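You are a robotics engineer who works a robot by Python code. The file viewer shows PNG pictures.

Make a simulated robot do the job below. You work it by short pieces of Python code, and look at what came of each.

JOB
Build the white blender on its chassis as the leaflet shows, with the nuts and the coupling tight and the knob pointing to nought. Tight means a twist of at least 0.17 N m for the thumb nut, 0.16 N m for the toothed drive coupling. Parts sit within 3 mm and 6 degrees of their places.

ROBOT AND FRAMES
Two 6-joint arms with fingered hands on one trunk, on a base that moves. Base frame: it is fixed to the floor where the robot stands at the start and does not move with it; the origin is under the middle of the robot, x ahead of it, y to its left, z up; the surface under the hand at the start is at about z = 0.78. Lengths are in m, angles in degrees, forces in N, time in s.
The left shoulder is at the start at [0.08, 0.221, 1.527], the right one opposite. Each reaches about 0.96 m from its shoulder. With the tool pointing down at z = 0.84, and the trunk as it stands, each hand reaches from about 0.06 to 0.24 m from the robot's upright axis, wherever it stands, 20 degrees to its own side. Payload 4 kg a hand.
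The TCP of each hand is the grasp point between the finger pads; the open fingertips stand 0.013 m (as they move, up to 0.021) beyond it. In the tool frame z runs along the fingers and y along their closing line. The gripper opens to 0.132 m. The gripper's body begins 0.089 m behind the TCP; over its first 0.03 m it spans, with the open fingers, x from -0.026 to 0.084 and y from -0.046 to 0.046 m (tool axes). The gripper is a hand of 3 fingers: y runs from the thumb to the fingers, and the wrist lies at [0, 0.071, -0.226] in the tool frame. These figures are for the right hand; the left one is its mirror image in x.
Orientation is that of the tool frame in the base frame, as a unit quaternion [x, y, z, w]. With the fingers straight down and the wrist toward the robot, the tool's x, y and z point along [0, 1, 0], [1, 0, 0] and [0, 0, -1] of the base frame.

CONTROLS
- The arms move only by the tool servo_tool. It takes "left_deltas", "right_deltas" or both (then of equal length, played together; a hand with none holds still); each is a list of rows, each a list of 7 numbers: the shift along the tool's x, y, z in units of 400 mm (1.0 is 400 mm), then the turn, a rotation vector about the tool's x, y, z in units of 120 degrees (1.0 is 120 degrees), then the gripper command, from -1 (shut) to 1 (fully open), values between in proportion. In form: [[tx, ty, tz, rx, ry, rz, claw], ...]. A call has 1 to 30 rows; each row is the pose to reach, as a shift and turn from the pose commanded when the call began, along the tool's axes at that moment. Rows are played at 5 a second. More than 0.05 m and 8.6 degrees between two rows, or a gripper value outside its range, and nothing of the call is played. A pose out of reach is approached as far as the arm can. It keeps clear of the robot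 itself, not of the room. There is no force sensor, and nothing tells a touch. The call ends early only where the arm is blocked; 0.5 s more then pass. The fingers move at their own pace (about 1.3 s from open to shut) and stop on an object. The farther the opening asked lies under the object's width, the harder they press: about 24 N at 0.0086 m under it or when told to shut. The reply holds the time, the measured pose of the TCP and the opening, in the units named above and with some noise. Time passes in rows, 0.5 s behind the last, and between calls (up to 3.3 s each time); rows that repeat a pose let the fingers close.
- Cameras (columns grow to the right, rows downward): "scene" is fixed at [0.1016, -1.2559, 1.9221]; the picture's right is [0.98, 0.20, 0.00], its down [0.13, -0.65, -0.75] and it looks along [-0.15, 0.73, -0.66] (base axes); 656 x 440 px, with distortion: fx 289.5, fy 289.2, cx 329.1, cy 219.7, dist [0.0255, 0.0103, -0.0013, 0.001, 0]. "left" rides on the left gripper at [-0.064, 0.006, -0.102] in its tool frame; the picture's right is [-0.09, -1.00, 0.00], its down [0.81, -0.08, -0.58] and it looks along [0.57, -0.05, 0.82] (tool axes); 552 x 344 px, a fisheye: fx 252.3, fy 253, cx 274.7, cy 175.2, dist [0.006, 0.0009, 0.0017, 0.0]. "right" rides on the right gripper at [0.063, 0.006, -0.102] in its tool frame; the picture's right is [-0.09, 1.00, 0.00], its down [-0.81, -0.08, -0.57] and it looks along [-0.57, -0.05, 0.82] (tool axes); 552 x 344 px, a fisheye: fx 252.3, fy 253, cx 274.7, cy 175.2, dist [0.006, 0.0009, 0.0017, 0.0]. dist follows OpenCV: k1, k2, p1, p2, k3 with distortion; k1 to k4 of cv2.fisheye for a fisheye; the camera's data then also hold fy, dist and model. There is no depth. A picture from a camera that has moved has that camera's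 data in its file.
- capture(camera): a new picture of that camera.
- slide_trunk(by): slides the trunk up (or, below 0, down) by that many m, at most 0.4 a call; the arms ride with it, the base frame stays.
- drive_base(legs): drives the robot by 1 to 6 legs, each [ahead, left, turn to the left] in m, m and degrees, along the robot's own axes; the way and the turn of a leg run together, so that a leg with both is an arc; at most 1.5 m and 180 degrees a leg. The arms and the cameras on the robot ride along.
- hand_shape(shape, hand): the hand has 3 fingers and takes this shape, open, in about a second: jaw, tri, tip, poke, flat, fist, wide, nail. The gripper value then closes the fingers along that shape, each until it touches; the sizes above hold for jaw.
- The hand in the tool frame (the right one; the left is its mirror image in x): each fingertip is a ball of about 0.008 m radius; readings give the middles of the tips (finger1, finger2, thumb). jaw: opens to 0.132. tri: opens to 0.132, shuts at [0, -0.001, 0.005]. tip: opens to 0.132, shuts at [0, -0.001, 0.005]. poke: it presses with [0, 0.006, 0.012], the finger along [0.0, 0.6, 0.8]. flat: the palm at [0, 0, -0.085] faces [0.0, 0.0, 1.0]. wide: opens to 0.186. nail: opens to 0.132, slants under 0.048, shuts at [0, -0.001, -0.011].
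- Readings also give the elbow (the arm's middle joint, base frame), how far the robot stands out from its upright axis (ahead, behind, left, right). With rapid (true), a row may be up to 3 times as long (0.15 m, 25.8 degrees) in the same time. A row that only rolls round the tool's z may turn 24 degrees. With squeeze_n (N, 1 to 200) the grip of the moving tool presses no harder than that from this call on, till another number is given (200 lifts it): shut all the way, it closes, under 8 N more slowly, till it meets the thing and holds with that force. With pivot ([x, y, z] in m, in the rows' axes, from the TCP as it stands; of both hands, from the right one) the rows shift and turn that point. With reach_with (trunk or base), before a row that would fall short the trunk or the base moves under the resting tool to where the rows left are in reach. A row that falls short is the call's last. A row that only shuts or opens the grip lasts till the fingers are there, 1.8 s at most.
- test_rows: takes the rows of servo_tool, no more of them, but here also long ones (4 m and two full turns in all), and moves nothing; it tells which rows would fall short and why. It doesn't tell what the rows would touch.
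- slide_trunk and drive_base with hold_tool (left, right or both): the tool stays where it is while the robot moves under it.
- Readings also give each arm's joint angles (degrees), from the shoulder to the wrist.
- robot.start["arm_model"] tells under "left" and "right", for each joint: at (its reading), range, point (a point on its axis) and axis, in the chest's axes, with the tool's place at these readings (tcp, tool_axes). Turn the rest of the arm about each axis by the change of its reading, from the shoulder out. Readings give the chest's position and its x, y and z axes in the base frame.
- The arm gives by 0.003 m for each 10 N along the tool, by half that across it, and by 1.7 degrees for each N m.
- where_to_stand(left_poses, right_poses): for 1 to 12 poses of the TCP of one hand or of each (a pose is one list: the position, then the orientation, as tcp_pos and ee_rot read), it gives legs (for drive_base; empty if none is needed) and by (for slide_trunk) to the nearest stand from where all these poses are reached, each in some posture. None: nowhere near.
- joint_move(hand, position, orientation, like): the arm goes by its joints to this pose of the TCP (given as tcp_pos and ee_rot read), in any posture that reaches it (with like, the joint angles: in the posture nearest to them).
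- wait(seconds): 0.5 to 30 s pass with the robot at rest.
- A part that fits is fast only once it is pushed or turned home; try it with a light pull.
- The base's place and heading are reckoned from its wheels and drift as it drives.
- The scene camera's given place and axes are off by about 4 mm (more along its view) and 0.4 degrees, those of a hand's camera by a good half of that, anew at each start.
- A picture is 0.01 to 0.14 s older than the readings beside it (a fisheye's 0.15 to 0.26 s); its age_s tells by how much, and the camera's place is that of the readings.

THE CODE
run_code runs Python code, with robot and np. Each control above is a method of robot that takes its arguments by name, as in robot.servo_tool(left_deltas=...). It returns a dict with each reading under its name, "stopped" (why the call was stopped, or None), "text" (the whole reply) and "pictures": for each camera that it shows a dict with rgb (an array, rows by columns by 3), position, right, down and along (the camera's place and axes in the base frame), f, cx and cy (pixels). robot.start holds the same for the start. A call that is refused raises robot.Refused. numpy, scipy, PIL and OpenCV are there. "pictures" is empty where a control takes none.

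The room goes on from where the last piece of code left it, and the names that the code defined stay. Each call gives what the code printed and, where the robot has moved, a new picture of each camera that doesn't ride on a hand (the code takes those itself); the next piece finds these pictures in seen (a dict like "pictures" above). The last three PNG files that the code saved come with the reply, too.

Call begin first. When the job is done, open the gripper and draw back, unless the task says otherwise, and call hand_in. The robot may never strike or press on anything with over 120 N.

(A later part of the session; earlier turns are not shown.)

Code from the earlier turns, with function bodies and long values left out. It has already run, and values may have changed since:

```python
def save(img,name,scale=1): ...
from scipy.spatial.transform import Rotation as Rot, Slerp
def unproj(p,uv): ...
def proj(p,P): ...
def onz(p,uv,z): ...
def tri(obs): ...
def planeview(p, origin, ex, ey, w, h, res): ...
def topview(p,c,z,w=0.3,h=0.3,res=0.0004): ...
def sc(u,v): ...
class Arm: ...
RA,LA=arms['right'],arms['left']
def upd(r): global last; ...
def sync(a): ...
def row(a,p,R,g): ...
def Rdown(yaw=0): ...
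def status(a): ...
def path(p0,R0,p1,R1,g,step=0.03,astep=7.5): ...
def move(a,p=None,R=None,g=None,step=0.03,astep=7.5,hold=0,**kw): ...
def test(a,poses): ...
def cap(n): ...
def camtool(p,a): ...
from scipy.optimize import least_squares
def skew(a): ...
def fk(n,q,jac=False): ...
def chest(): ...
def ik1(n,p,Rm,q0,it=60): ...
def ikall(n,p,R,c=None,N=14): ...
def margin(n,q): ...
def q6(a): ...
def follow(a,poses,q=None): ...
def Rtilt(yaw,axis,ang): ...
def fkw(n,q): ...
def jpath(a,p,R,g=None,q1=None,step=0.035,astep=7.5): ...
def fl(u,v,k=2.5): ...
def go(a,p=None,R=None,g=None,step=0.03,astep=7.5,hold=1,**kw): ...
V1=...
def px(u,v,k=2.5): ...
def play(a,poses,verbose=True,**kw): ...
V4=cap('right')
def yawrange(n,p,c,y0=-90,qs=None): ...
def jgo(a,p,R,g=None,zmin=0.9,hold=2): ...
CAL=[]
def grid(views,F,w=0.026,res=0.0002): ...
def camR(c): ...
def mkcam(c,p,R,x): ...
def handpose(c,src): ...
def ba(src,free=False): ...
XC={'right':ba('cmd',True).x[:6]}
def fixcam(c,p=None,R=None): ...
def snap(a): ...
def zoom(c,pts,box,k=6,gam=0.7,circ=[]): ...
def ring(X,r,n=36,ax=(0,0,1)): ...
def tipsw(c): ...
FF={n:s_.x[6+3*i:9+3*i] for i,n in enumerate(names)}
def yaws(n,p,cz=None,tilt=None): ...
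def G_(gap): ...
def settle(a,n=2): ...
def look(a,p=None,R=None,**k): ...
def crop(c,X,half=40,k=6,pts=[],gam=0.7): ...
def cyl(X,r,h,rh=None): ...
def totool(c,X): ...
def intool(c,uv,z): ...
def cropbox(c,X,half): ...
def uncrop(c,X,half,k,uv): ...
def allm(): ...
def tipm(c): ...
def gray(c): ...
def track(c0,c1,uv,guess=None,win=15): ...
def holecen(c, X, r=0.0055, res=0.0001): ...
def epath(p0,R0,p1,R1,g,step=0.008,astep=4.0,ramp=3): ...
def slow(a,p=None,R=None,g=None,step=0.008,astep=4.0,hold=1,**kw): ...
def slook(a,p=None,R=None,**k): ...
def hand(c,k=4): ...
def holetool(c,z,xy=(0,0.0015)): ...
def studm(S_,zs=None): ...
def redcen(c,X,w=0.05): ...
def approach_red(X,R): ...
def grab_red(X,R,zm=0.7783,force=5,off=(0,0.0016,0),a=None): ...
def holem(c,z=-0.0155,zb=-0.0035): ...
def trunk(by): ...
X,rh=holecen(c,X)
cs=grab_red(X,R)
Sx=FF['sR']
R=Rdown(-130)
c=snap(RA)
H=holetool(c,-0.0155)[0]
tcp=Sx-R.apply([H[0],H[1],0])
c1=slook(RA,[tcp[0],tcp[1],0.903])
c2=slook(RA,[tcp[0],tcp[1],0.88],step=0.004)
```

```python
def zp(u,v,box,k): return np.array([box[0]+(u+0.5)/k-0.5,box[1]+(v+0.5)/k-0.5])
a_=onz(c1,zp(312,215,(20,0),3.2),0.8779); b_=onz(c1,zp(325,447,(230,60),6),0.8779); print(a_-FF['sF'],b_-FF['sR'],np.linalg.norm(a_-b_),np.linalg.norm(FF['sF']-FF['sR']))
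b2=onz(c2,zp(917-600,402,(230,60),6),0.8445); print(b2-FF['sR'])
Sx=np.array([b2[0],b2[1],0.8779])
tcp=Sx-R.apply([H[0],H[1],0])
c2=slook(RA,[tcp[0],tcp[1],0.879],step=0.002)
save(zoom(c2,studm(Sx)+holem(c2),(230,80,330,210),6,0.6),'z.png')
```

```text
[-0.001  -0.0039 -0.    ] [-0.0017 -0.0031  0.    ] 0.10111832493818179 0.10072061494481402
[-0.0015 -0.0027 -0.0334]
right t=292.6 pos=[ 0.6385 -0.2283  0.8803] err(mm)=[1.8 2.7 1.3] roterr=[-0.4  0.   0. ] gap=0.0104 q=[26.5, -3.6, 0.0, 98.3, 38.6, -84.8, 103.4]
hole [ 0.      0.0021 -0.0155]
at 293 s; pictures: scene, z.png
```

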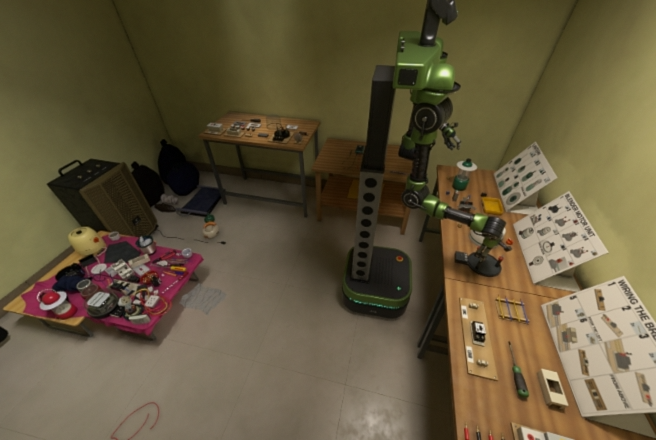

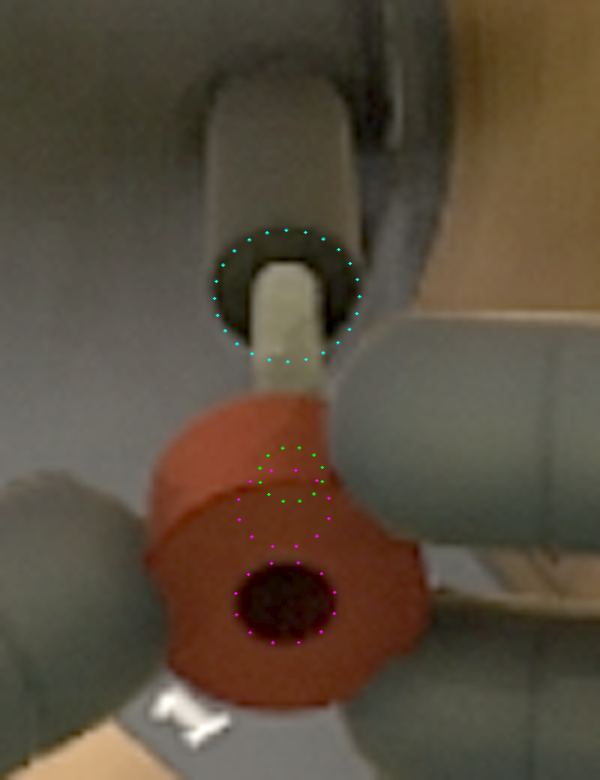

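```python
p0=RA.p+R.apply([0.0001,0.0004,0])
cs=[]
for z in (0.875,0.871,0.867):
    cs.append(slook(RA,[p0[0],p0[1],z],step=0.002)); print(holetool(cs[-1],-0.0155))
save(np.hstack([zoom(c,studm(Sx),(225,95,335,215),4,0.55) for c in cs]),'z.png')
```

```text
right t=294.1 pos=[ 0.6389 -0.228   0.8736] err(mm)=[ 2.4  3.4 -1.4] roterr=[-0.4  0.   0. ] gap=0.0111 q=[26.7, -3.5, 0.0, 97.5, 38.6, -84.3, 102.8]
(array([-0.0001,  0.0026, -0.0155]), np.float64(0.0035999982056218213))
right t=295.6 pos=[ 0.6402 -0.2286  0.8725] err(mm)=[3.7 2.8 1.5] roterr=[-0.4 -0.1  0. ] gap=0.0114 q=[26.6, -3.4, 0.0, 96.9, 38.6, -83.9, 102.6]
(array([-0.0003,  0.0027, -0.0155]), np.float64(0.0036262075828503194))
right t=297.2 pos=[ 0.6402 -0.2282  0.8663] err(mm)=[ 3.7  3.2 -0.7] roterr=[-0.4  0.   0. ] gap=0.0114 q=[26.7, -3.4, 0.0, 96.1, 38.7, -83.2, 102.0]
(array([-0.0003,  0.0027, -0.0155]), np.float64(0.003640006740597502))
at 297 s; pictures: scene, z.png
```

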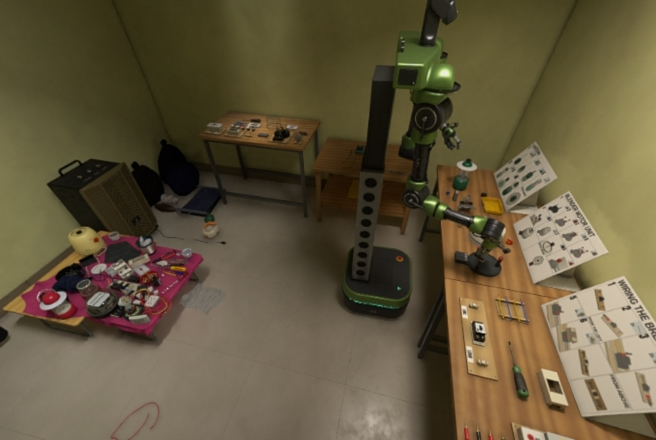

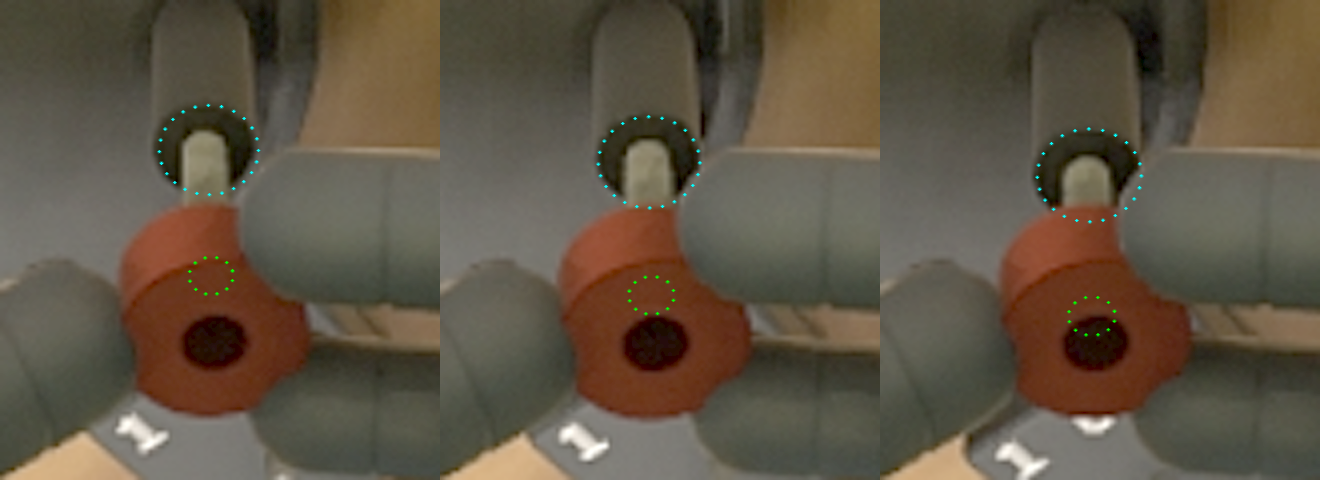

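```python
slow(RA,[p0[0],p0[1],0.845],step=0.003)
c1=slook(RA,[p0[0],p0[1],0.8385],step=0.0015); print(RA.tips)
play(RA,[(RA.p,RA.R,G_(0.032))]*3); settle(RA); c2=snap(RA)
c3=look(RA,[p0[0],p0[1],0.91],step=0.012)
go(RA,[0.64,-0.2,0.95])
r=robot.hand_shape(shape='jaw',hand='right'); upd(r); RA.g=1.0
K1=look(RA,[0.66,-0.2,0.93],Rtilt(-110,'y',-12))
save(np.hstack([zoom(c,studm(Sx),(225,110,335,230),4,0.55) for c in (c1,c2)]+[zoom(c3,studm(Sx),(225,60,335,180),4,0.55)]),'z.png')
save(zoom(K1,allm(),(100,0,450,260),3,0.7),'r.png')
```

```text
right t=299.5 pos=[ 0.6401 -0.2279  0.8461] err(mm)=[3.6 3.5 1.1] roterr=[-0.4  0.   0. ] gap=0.0113 q=[26.6, -3.0, 0.0, 92.1, 39.0, -80.4, 99.8]
right t=301.4 pos=[ 0.6406 -0.2294  0.8382] err(mm)=[ 4.1  2.  -0.3] roterr=[-0.4 -0.1  0. ] gap=0.0112 q=[26.6, -2.9, 0.0, 91.0, 39.1, -79.7, 99.1]
[[ 0.0123  0.0142 -0.0113]
 [-0.0111  0.0133 -0.0115]
 [ 0.     -0.0143 -0.0136]]
right t=303.0 pos=[ 0.6396 -0.2291  0.838 ] err(mm)=[ 3.1  2.3 -0.5] roterr=[-0.4  0.   0. ] gap=0.0326 q=[26.6, -3.0, 0.0, 90.9, 39.2, -79.5, 99.0]
right t=305.4 pos=[ 0.641  -0.2275  0.9089] err(mm)=[ 4.5  3.9 -1.1] roterr=[-0.4  0.   0. ] gap=0.0326 q=[26.6, -3.5, 0.0, 103.2, 38.4, -88.7, 106.5]
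right t=306.4 pos=[ 0.6417 -0.1952  0.95  ] err(mm)=[1.7 4.8 0. ] roterr=[-0.4 -0.1  0. ] gap=0.0327 q=[21.7, -4.3, 0.0, 110.9, 37.2, -91.2, 114.4]
right t=308.8 pos=[ 0.6639 -0.1982  0.9293] err(mm)=[ 3.9  1.8 -0.7] roterr=[-0.4 -0.2  0.3] gap=0.1318 q=[24.1, -4.9, 0.0, 106.4, 44.6, -92.4, 87.3]
at 309 s; pictures: scene, z.png, r.png
```

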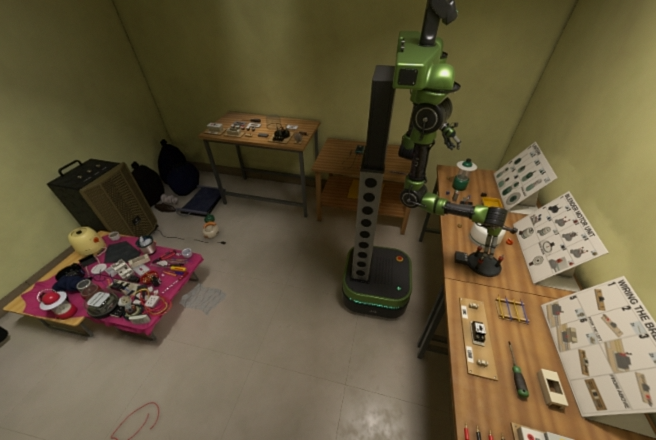

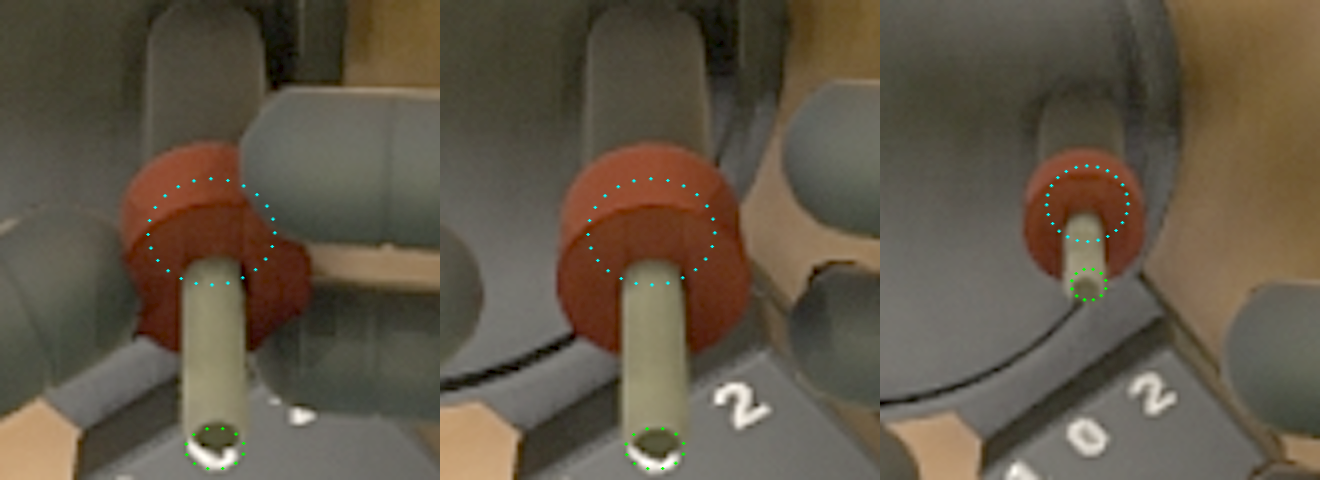

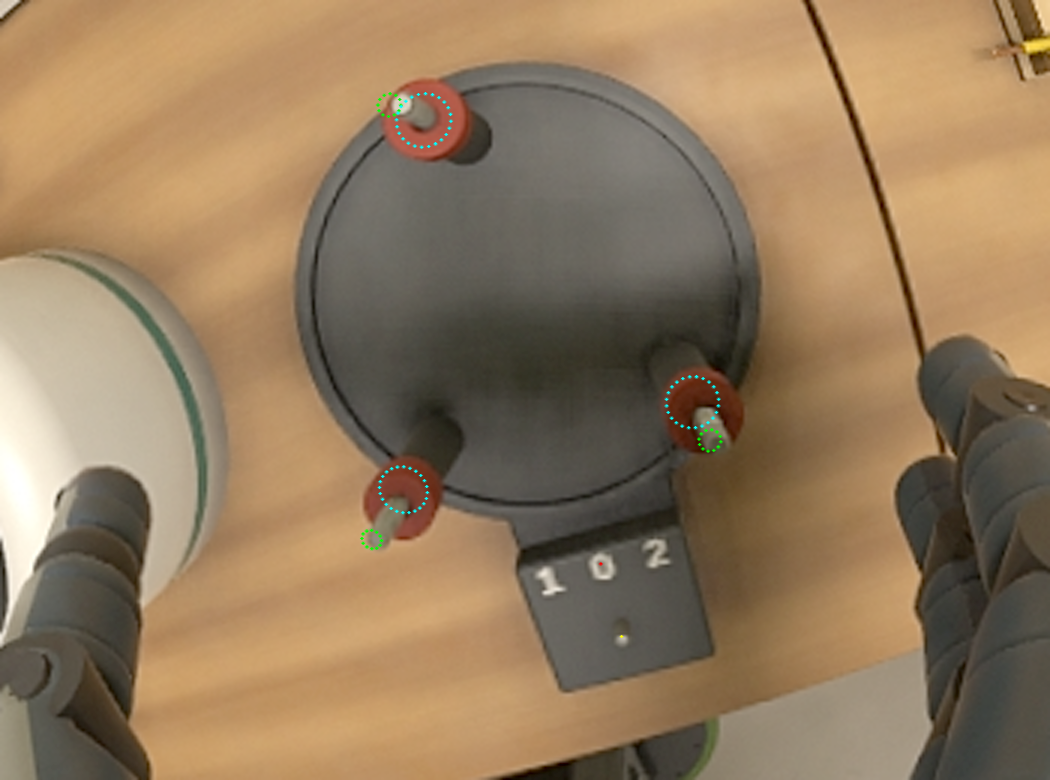

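```python
go(RA,[0.60,-0.05,0.97],Rtilt(-100,'y',-12))
MV=[]
for pos,R_ in [([0.62,0.17,0.955],Rtilt(-90,'y',-20)),([0.62,0.22,0.945],Rtilt(-60,'y',-10)),([0.60,0.16,0.94],Rdown(-110)),([0.585,0.13,0.93],Rtilt(-125,'x',20))]:
    c=look(RA,pos,R_)
    if c is not None: MV.append(c)
M=np.array([0.638,0.23,0.83])
save(np.vstack([np.hstack([crop(c,M,80,4,gam=0.7) for c in MV[i:i+2]]) for i in (0,len(MV)-2)]),'z.png')
```

```text
right t=310.6 pos=[ 0.6023 -0.0458  0.9697] err(mm)=[ 2.3  4.2 -0.3] roterr=[-0.2 -0.2 -0.2] gap=0.1318 q=[-1.3, -16.0, 0.0, 123.6, 38.6, -86.8, 102.2]
right t=313.0 pos=[0.6233 0.1737 0.9539] err(mm)=[ 3.3  3.7 -1.1] roterr=[-0.2 -0.3 -0. ] gap=0.1318 q=[-39.2, -3.6, 0.0, 108.4, 20.8, -65.9, 120.3]
right t=314.8 pos=[0.6232 0.223  0.9435] err(mm)=[ 3.2  3.  -1.5] roterr=[-0.1 -0.4  0.1] gap=0.1318 q=[-39.1, 10.4, 0.0, 93.0, 32.8, -88.9, 99.7]
right t=317.0 pos=[0.6039 0.1634 0.9383] err(mm)=[ 3.9  3.4 -1.7] roterr=[-0.5  0.1  0.1] gap=0.1318 q=[-35.3, -0.2, 0.0, 104.7, 22.4, -71.5, 144.5]
right t=318.4 pos=[0.5896 0.1348 0.9282] err(mm)=[ 4.6  4.8 -1.8] roterr=[-0.1  0.  -0.1] gap=0.1318 q=[-24.0, -12.2, 0.0, 109.3, 41.1, -54.8, 142.6]
at 318 s; pictures: scene, z.png
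```

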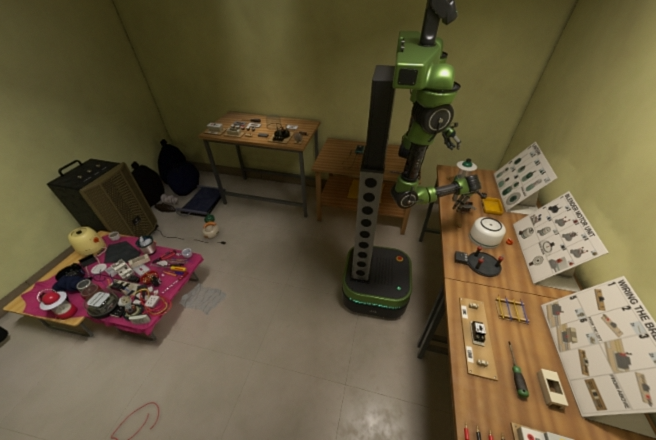

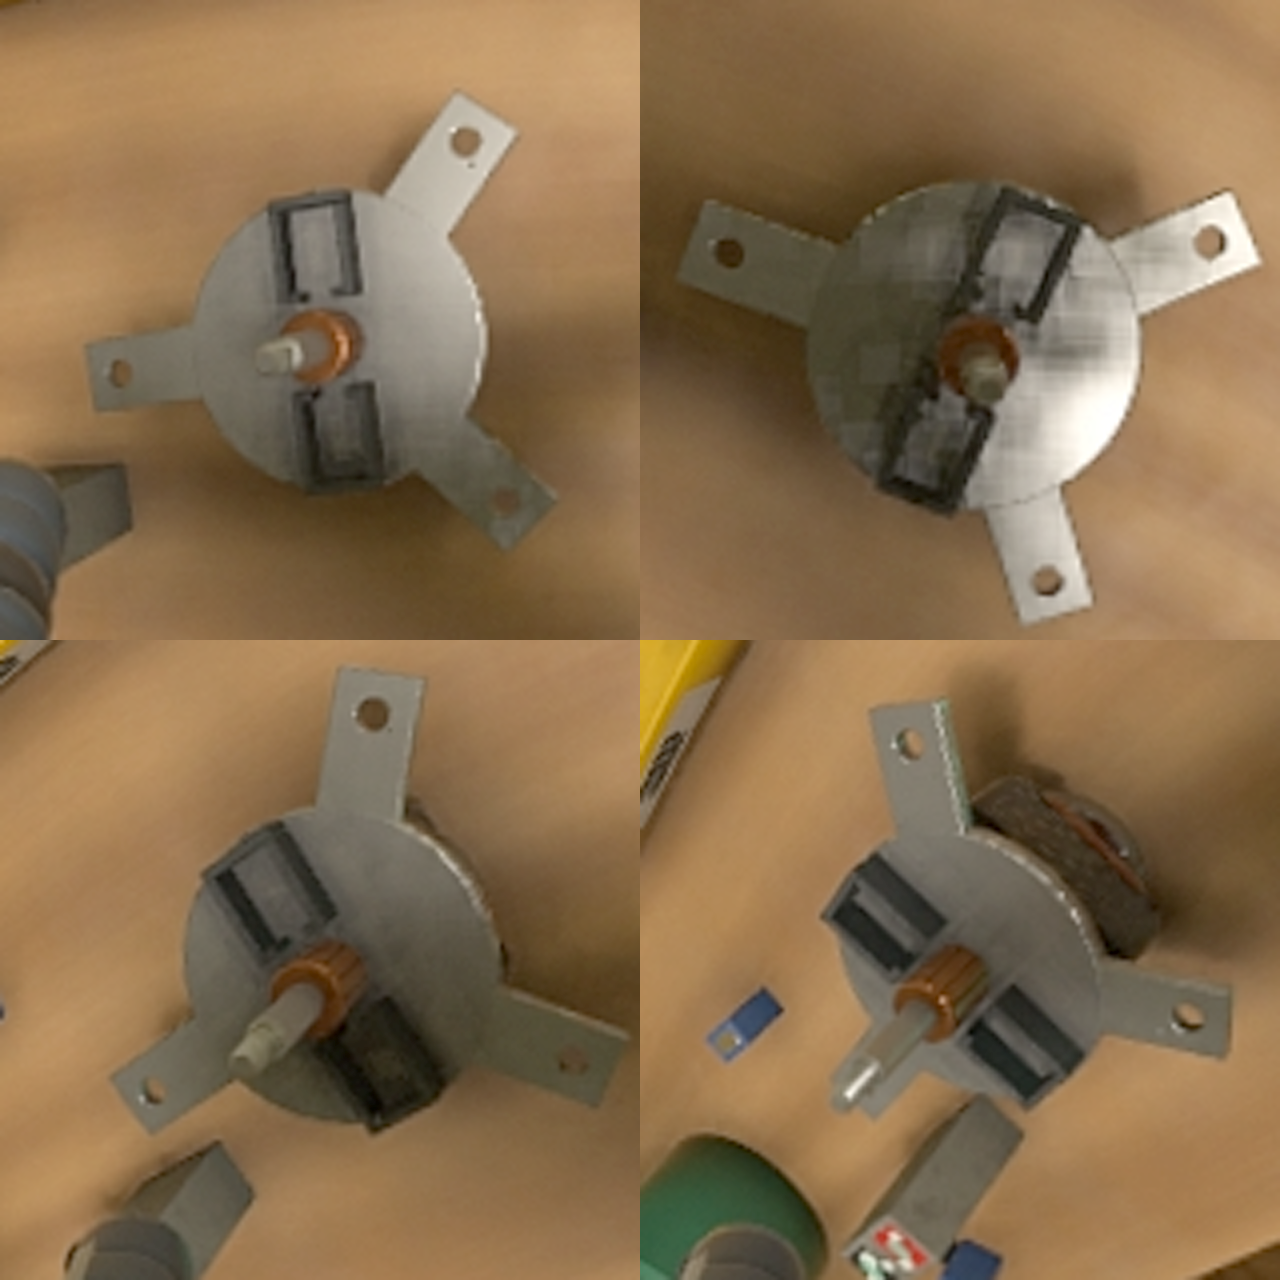

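```python
def multi(views,obs,sp=0.001,sr=0.002,spx=0.3,fixed={}):
    # obs: name -> list of (view index, uv); small pose corrections are fitted too
    nm=[n for n in obs if n not in fixed]
    X0=[tri([(views[i],uv) for i,uv in obs[n]])[0] for n in nm]
    def cams(x):
        out=[]
        for i,c in enumerate(views):
            d=x[3*len(nm)+6*i:][:6]; e=dict(c); dR=Rot.from_rotvec(d[3:])
            e['cp']=c['cp']+d[:3]; e['cR']=dR*c['cR']; e['position']=e['cp']+dR.apply(c['position']-c['cp'])
            for k in ('right','down','along'): e[k]=dR.apply(c[k])
            out.append(e)
        return out
    def res(x):
        cs=cams(x); r=[]
        for n in obs:
            X=fixed[n] if n in fixed else x[3*nm.index(n):][:3]
            for i,uv in obs[n]: r.append((proj(cs[i],X)-uv)/spx)
        return np.r_[np.concatenate(r),(x[3*len(nm):].reshape(-1,6)/np.array([sp]*3+[sr]*3)).ravel()]
    x0=np.r_[np.concatenate(X0) if nm else [],np.zeros(6*len(views))]
    s=least_squares(res,x0,x_scale=1e-3); n=sum(len(v) for v in obs.values())
    print('rms px',np.round(np.sqrt(np.mean(s.fun[:2*n]**2))*spx,2),'max',np.round(np.abs(s.fun[:2*n]).max()*spx,2),'shifts',np.round(s.x[3*len(nm):].reshape(-1,6)[:,:3]*1e3,1).tolist())
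    return {n:s.x[3*i:3*i+3] for i,n in enumerate(nm)},cams(s.x)
def uc(i,u,v): return (i,uncrop(MV[i],M,80,4,(u%640,v%640)))
MO,MVc=multi(MV,dict(hA=[uc(0,119,373),uc(1,728,251),uc(2,152,1090)],hB=[uc(0,465,140),uc(1,1210,241),uc(2,373,713),uc(3,908,743)],hC=[uc(0,505,499),uc(1,1047,580),uc(2,572,1059),uc(3,1187,1016)],
 tip=[uc(0,268,360),uc(1,991,381),uc(2,243,1060),uc(3,843,1102)],pB1=[uc(0,268,200),uc(1,1001,186),uc(2,201,874),uc(3,820,916)],aB1=[uc(0,457,90),uc(1,1229,190),uc(2,339,667),uc(3,869,709)],
 aC2=[uc(0,508,550),uc(1,1023,625),uc(2,600,1107),uc(3,1228,1057)],pC1=[uc(0,306,492),uc(1,876,481),uc(2,372,1135),uc(3,1026,1108)]))
for n in MO: print(n,MO[n])
hs=[MO[k] for k in ('hA','hB','hC')]; print([np.linalg.norm(hs[i]-hs[j]) for i,j in ((0,1),(0,2),(1,2))])
print(onz(MVc[3],uc(3,975,805)[1],0.825),onz(MVc[3],uc(3,1140,955)[1],0.825))
save(np.hstack([crop(V4,M,30,10),crop(V1,M,50,6)]),'z.png')
save(topview(MVc[1],MO['tip'],MO['pB1'][2],0.14,0.14,0.00015),'t.png')
```

```text
rms px 0.28 max 0.95 shifts [[1.2, 0.0, -0.2], [0.1, 0.1, 0.8], [-0.4, -0.4, -0.8], [-0.9, 0.3, 0.1]]
hA [0.6352 0.2834 0.8361]
hB [0.6777 0.1898 0.836 ]
hC [0.593  0.1899 0.8361]
tip [0.6355 0.2258 0.8865]
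pB1 [0.6691 0.2354 0.8452]
aB1 [0.6898 0.1908 0.8356]
aC2 [0.58   0.1903 0.8352]
pC1 [0.6015 0.2352 0.8457]
[np.float64(0.10287088517604547), np.float64(0.102627017276569), np.float64(0.08473905294901353)]
[0.6595 0.1978 0.825 ] [0.6088 0.1954 0.825 ]
at 318 s; pictures: z.png, t.png
```

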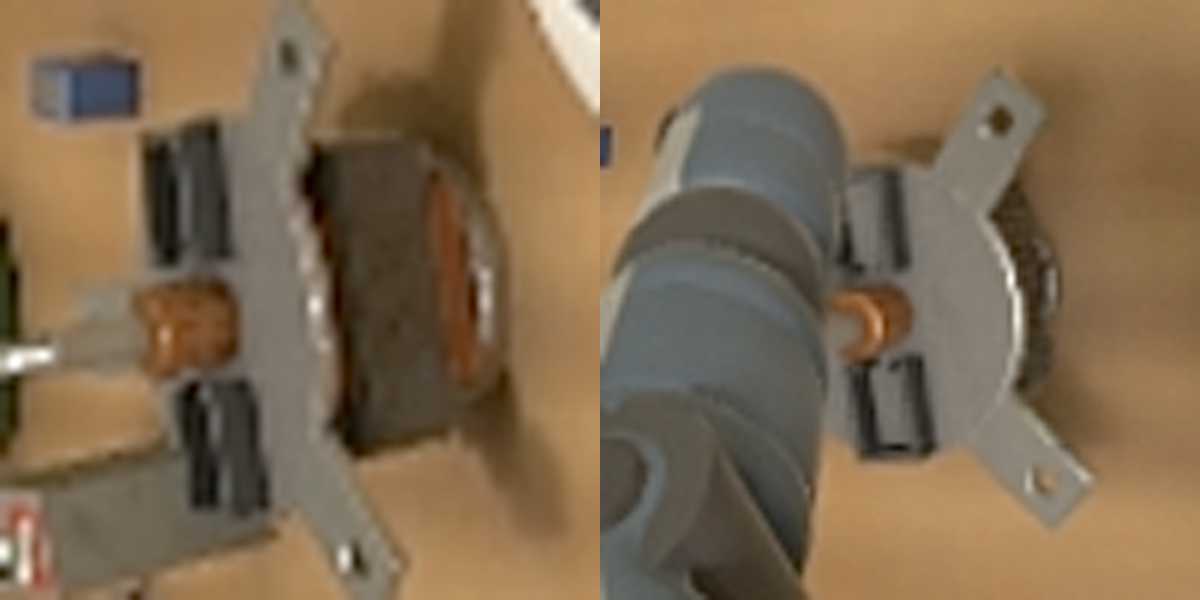

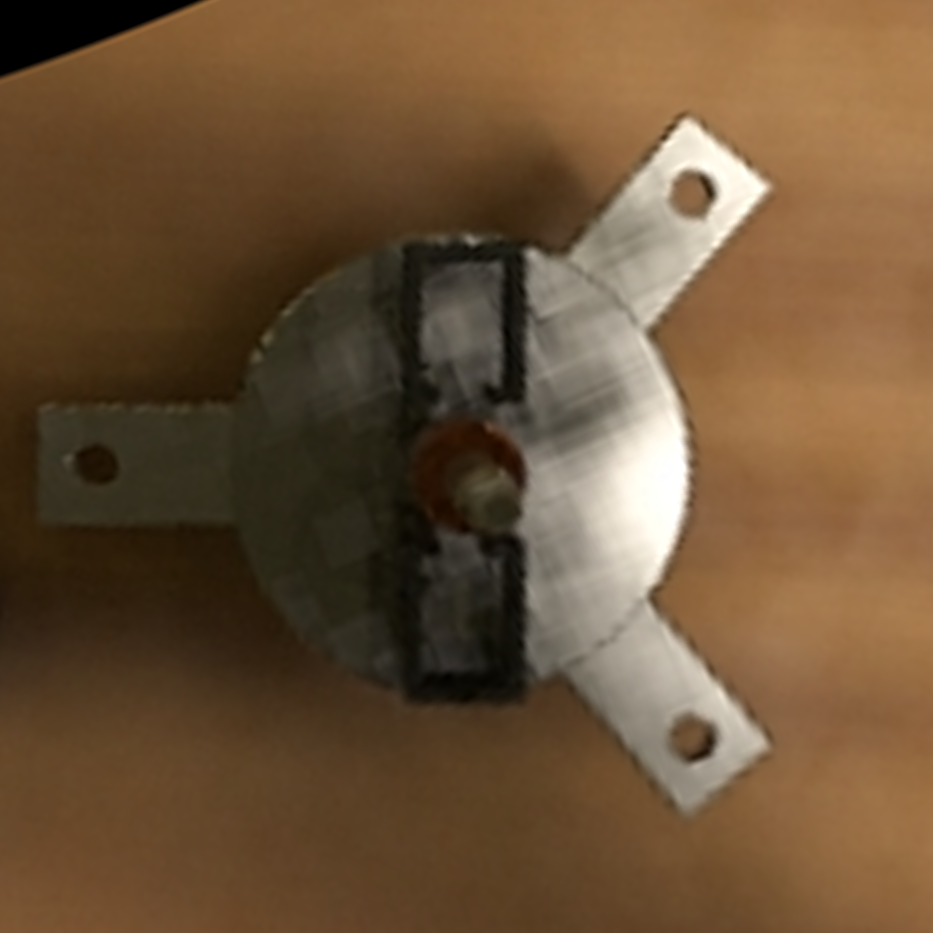

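```python
def scaleto(X,c,k): return c+(X-c)*k
cm=np.mean([c['position'] for c in MVc],0); k=(0.1007*2+0.0836)/(0.10287+0.10263+0.08474)
MO2={n:scaleto(X,cm,k) for n,X in MO.items()}; print(k,MO2)
go(RA,[0.60,0.05,0.99],Rtilt(-110,'y',-10)); go(RA,[0.62,-0.15,1.0])
ps=jpath(RA,[0.62,-0.12,0.97],Rdown(140))
if ps and min(x[0][2] for x in ps)>0.95:
    play(RA,ps)
    go(RA,[0.60,0.10,0.97],Rdown(165))
    R=Rdown(180); c1=look(RA,[0.6355,0.226,0.93],R)
    save(c1['rgb'],'r.png',2)
```

```text
0.9819459757442116 {'hA': array([0.6354, 0.281 , 0.8399]), 'hB': array([0.6771, 0.189 , 0.8398]), 'hC': array([0.5939, 0.1891, 0.8398]), 'tip': array([0.6357, 0.2245, 0.8893]), 'pB1': array([0.6687, 0.2339, 0.8488]), 'aB1': array([0.689 , 0.19  , 0.8393]), 'aC2': array([0.5812, 0.1896, 0.839 ]), 'pC1': array([0.6024, 0.2337, 0.8492])}
right t=319.7 pos=[0.6039 0.0525 0.9896] err(mm)=[ 3.9  2.5 -0.4] roterr=[ 0.1 -0.3  0. ] gap=0.1318 q=[-21.8, -12.5, 0.0, 124.1, 26.3, -75.4, 130.2]
right t=321.7 pos=[ 0.6234 -0.148   0.9998] err(mm)=[ 3.4  2.  -0.2] roterr=[ 0.1 -0.1  0. ] gap=0.1318 q=[18.3, -9.9, 0.0, 123.5, 43.9, -98.6, 101.3]
jpath 37 q1 [  -9.  -11.  121.  -30.  -82. -134.] min [ 0.62   -0.1724  0.9692] max [ 0.7329 -0.0609  1.0404]
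right t=330.2 pos=[ 0.624  -0.1168  0.971 ] err(mm)=[4.  3.2 1. ] roterr=[-0.3 -0.1 -0.1] gap=0.1318 q=[-9.5, -11.0, 0.0, 120.7, -30.0, -82.2, -133.4]
right t=332.4 pos=[0.6031 0.1037 0.9683] err(mm)=[ 3.1  3.7 -1.7] roterr=[-0.3  0.   0. ] gap=0.1318 q=[-42.7, -2.2, 0.0, 111.7, -33.3, -86.3, -126.9]
right t=334.5 pos=[0.6396 0.2295 0.9298] err(mm)=[ 4.1  3.5 -0.2] roterr=[-0.4 -0.1 -0.2] gap=0.1318 q=[-49.8, 12.0, 0.0, 88.2, -31.2, -74.5, -128.4]
at 335 s; pictures: scene, r.png
```

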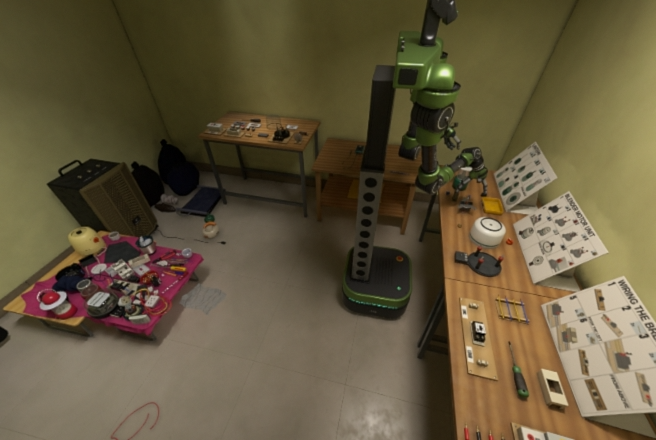

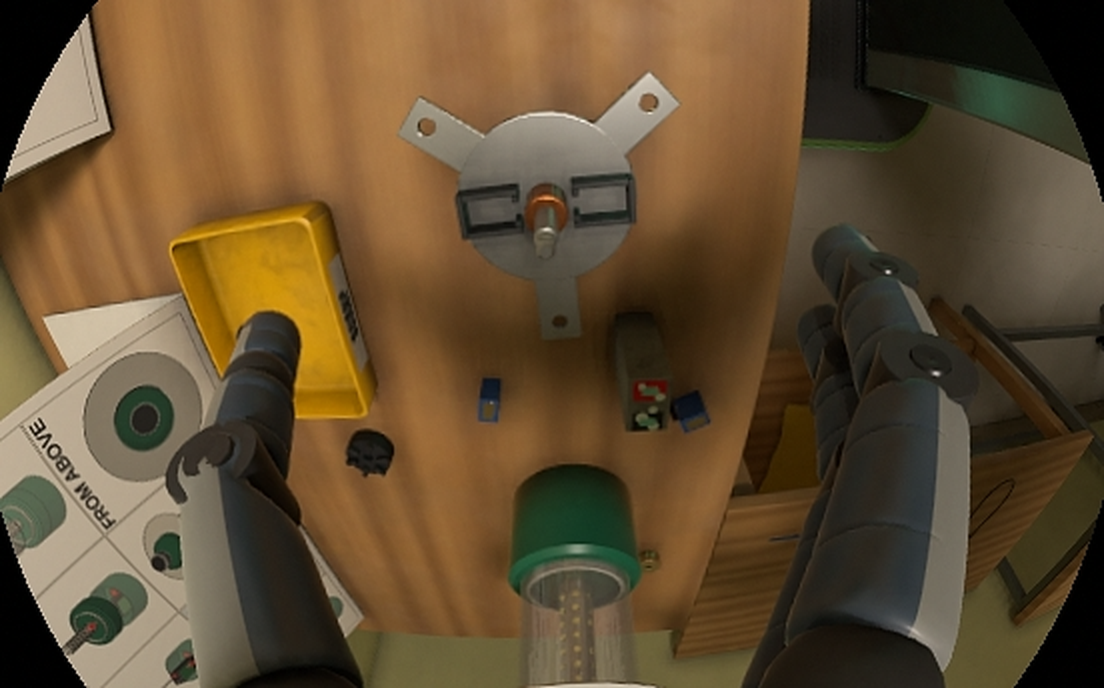

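```python
def seg(a,b,n=12): return np.linspace(a,b,n)
def stator(M0,hw=0.026,hy=0.023,z0=0.797,z1=0.825):
    o=[]
    for sx in (-1,1):
        o.append((seg([M0[0]+sx*hw,M0[1]-hy,z0],[M0[0]+sx*hw,M0[1]-hy,z1],8),(0,255,0)))
    return o+[(ring([M0[0],M0[1],0.8398],0.035,48),(0,255,255))]
M0=np.array([0.6355,0.2248]); 
save(np.hstack([crop(MVc[3],M,70,5,stator(M0),0.5),crop(V4,M,35,10,stator(M0+[0.003,0.004]),0.5)]),'z.png')
```

```text
at 335 s; pictures: z.png
```

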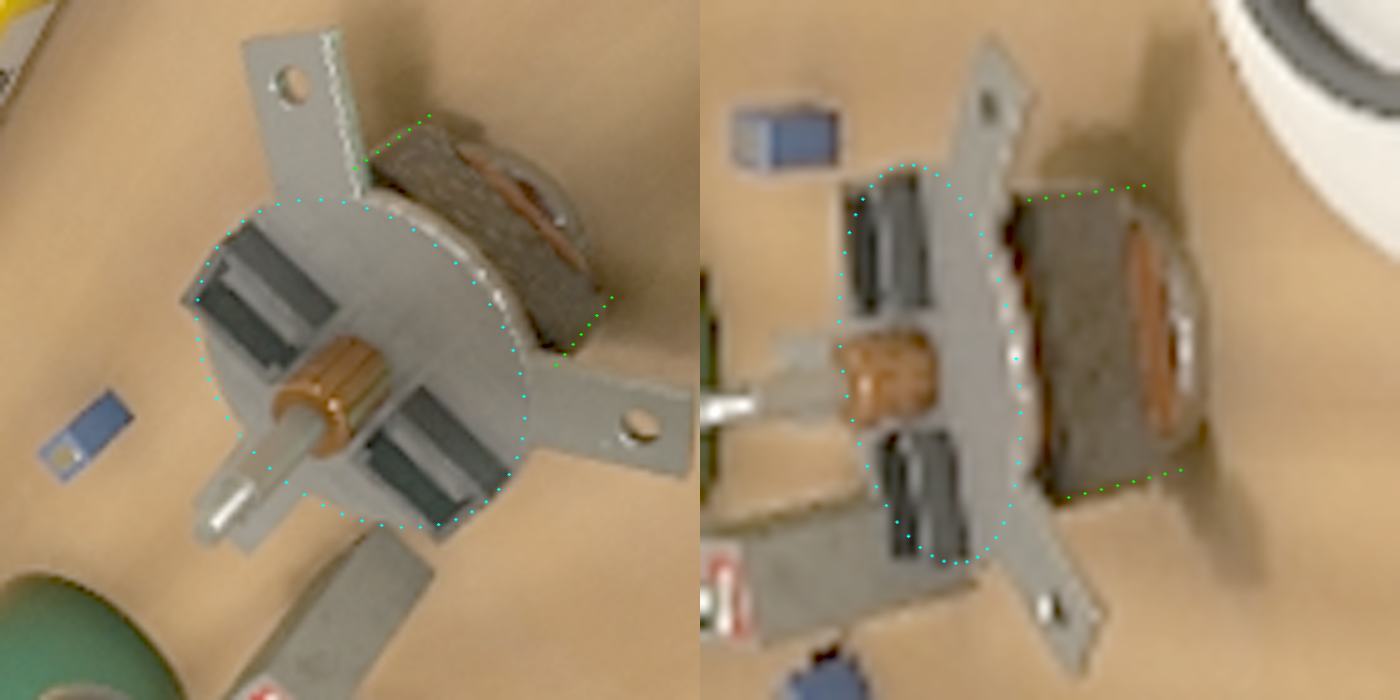

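```python
play(RA,[(RA.p,RA.R,G_(0.095))]*2)
c2=look(RA,[0.6355,0.226,0.865],step=0.015)
def holes(c,pts,z):
    return [np.array([P[0],P[1],z]) for P in pts]
save(zoom(c2,[(ring(MO2[k],0.0035,12),(0,255,0)) for k in ('hA','hB','hC')]+[(MO2['tip'],(255,0,0))],(100,0,460,260),3,0.7),'z.png')
```

```text
right t=336.1 pos=[0.6397 0.229  0.9301] err(mm)=[4.2 3.  0.1] roterr=[-0.4 -0.1 -0.2] gap=0.0959 q=[-49.7, 12.0, 0.0, 88.2, -31.1, -74.5, -128.5]
right t=337.8 pos=[0.6408 0.229  0.8642] err(mm)=[ 5.3  3.  -0.8] roterr=[-0.4 -0.1 -0.2] gap=0.096 q=[-49.7, 12.4, 0.0, 76.5, -33.3, -64.9, -122.1]
Traceback (most recent call last):
  File "code26", line 5, in look
    ok=go(a,p,R,hold=3,**k); return snap(a) if ok else None
                                    ~~~~^^^
  File "code24", line 9, in snap
    return fixcam(p) if a.n=='right' else p
           ~~~~~~^^^
  File "code24", line 5, in fixcam
    return mkcam(c,c['cp'] if p is None else p,c['cR'] if R is None else R,XC['right'])
  File "code23", line 20, in mkcam
    d=dict(c); Rm=(R*Rot.from_rotvec(x[3:6])*M0).as_matrix()
                   ~~~~~~~~~~~~~~~~~~~~~~~~~^~~
TypeError: Argument 'other' has incorrect type (expected scipy.spatial.transform._rotation.Rotation, got numpy.ndarray)
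at 338 s; pictures: scene
```

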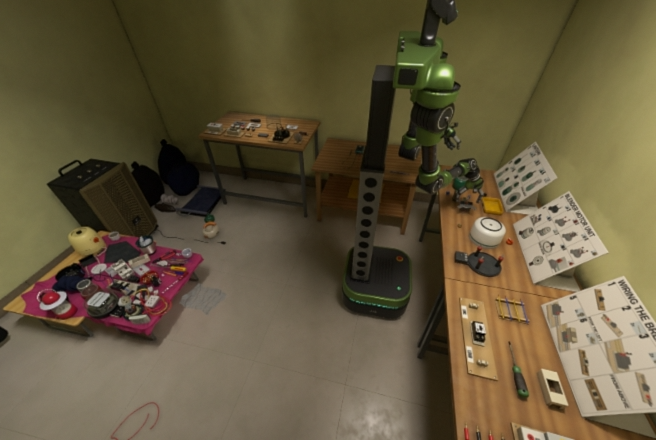

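```python
_MM0=Rot.from_matrix([c['tR'].inv().as_matrix()@camR(c) for c in CAL]).mean(); _TT0=np.mean([c['tR'].inv().apply(c['position']-c['tp']) for c in CAL],0)
MOUNT={'right':(_TT0+XC['right'][:3],Rot.from_rotvec(XC['right'][3:6])*_MM0)}
print(MOUNT['right'][0],MOUNT['right'][1].as_matrix().T)
def fixcam(c,p=None,R=None):
    p=c['cp'] if p is None else p; R=c['cR'] if R is None else R
    t,Q=MOUNT[c['arm']]; d=dict(c); d['cp']=p; d['cR']=R; d['position']=p+R.apply(t); d['right'],d['down'],d['along']=(R*Q).as_matrix().T; return d
def snap(a):
    p=cap(a.n); p['tp']=a.mp.copy(); p['tR']=a.mR; p['tips']=a.tips.copy(); p['arm']=a.n; p['cp']=a.p.copy(); p['cR']=a.R
    p['raw']={k:p[k] for k in ('position','right','down','along')}
    return fixcam(p) if a.n in MOUNT else p
c2=snap(RA)
save(zoom(c2,[(ring(MO2[k],0.0035,12),(0,255,0)) for k in ('hA','hB','hC')]+[(MO2['tip'],(255,0,0))],(100,0,460,260),3,0.7),'z.png')
```

```text
[ 0.0613  0.0073 -0.0994] [[-0.1016  0.9948 -0.0008]
 [-0.8137 -0.0836 -0.5753]
 [-0.5724 -0.0577  0.818 ]]
at 338 s; pictures: z.png
```

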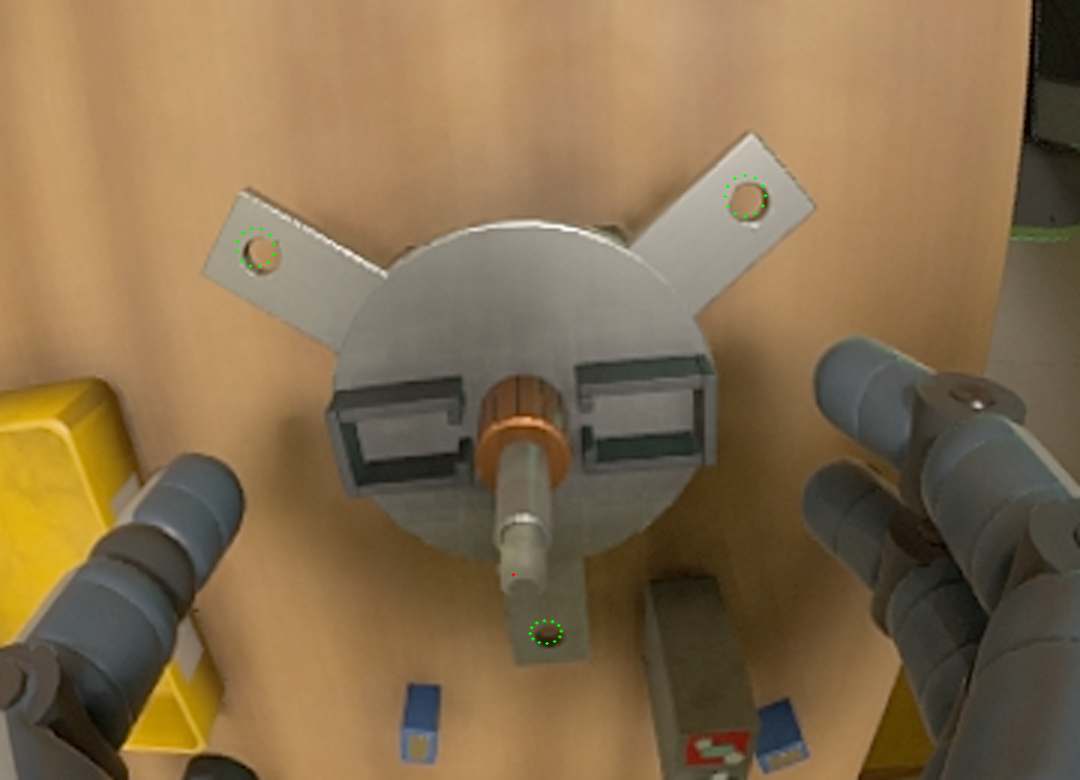

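```python
ca=slook(RA,[0.635,0.2272,0.818],step=0.008)
play(RA,[(RA.p,RA.R,G_(0.062))]*2,squeeze_n=30)
play(RA,[(RA.p,RA.R,-1)]*3); settle(RA); cb=snap(RA); print(RA.tips)
cc=slook(RA,RA.p+[0,0,0.012],step=0.004); print(RA.tips)
save(np.vstack([zoom(c,[],(100,30,460,300),2.2,0.7) for c in (cb,cc)]),'z.png')
```

```text
right t=339.9 pos=[0.6395 0.2302 0.8155] err(mm)=[ 4.5  3.  -2.5] roterr=[-0.4 -0.1 -0.2] gap=0.096 q=[-49.8, 14.1, 0.0, 66.2, -36.1, -57.9, -116.4]
right t=341.4 pos=[0.6394 0.2301 0.8155] err(mm)=[ 4.4  2.9 -2.5] roterr=[-0.4 -0.1 -0.2] gap=0.0616 q=[-49.8, 14.1, 0.0, 66.2, -36.1, -57.9, -116.4]
right t=342.8 pos=[0.6395 0.2301 0.815 ] err(mm)=[ 4.5  2.9 -3. ] roterr=[-0.4  0.1 -0.2] gap=0.0516 q=[-49.7, 14.2, 0.0, 66.1, -35.9, -57.9, -116.5]
[[ 0.0117  0.0339  0.0054]
 [-0.0115  0.0344  0.0052]
 [ 0.0006 -0.0334  0.0032]]
right t=345.0 pos=[0.6395 0.2284 0.8271] err(mm)=[ 4.5  1.2 -2.9] roterr=[-0.5  0.  -0.2] gap=0.0516 q=[-49.9, 13.5, 0.0, 69.0, -35.3, -59.8, -117.9]
[[ 0.0117  0.0339  0.0054]
 [-0.0115  0.0344  0.0052]
 [ 0.0006 -0.0334  0.0032]]
at 345 s; pictures: scene, z.png
```

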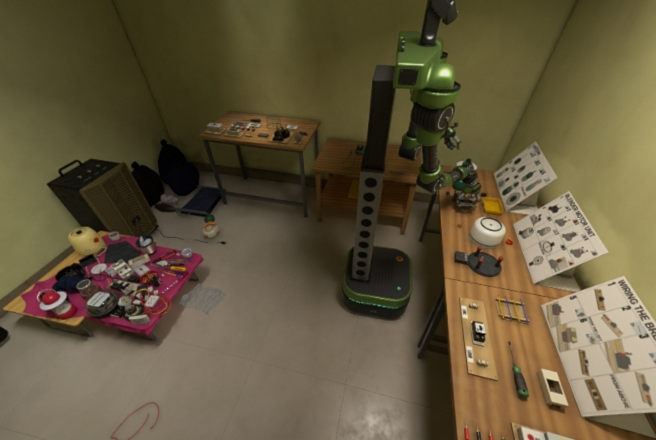

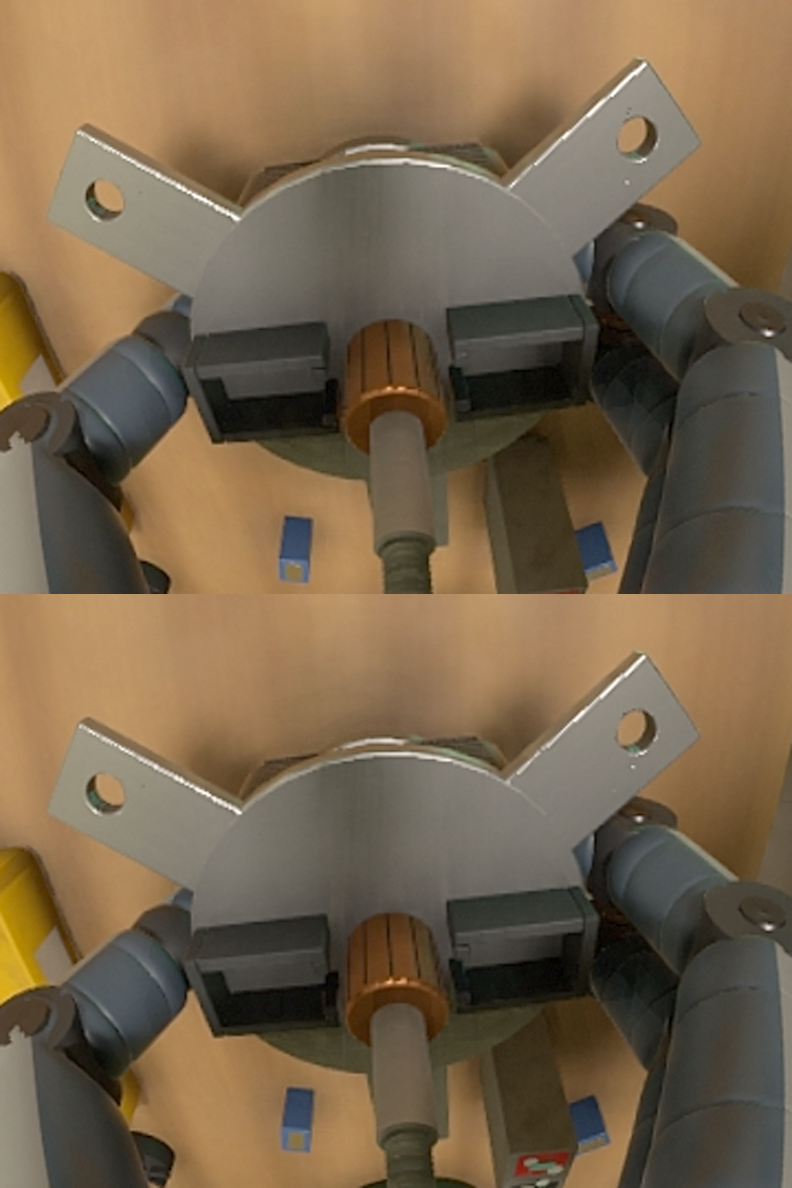

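```python
slow(RA,[RA.p[0],RA.p[1],0.90],step=0.01)
slow(RA,[0.60,0.15,0.945],Rdown(165),step=0.012)
slow(RA,[0.60,-0.05,0.945],Rdown(125),step=0.012)
R=Rdown(82)
c1=slook(RA,[0.676,-0.196,0.935],R,step=0.012)
if c1 is not None: save(zoom(c1,allm(),(90,0,450,260),3.5,0.7),'z.png')
```

```text
right t=347.4 pos=[0.6394 0.2301 0.8988] err(mm)=[ 4.4  2.9 -1.2] roterr=[-0.5  0.  -0.2] gap=0.0516 q=[-49.9, 12.0, 0.0, 82.9, -32.1, -70.1, -125.4]
right t=350.1 pos=[0.6029 0.1521 0.9442] err(mm)=[ 2.9  2.1 -0.8] roterr=[-0.3  0.   0.3] gap=0.0515 q=[-47.9, 2.2, 0.0, 102.7, -35.1, -85.1, -120.3]
right t=355.3 pos=[ 0.6054 -0.0456  0.9453] err(mm)=[5.4 4.4 0.3] roterr=[-0.3  0.  -0.1] gap=0.0509 q=[-24.5, -8.8, 0.0, 114.2, -39.6, -95.5, -107.7]
right t=359.1 pos=[ 0.68   -0.1917  0.9349] err(mm)=[ 4.   4.3 -0.1] roterr=[-0.4 -0.1 -0. ] gap=0.0509 q=[0.2, 5.4, 0.0, 97.4, -41.5, -104.6, -92.2]
at 359 s; pictures: scene, z.png
```

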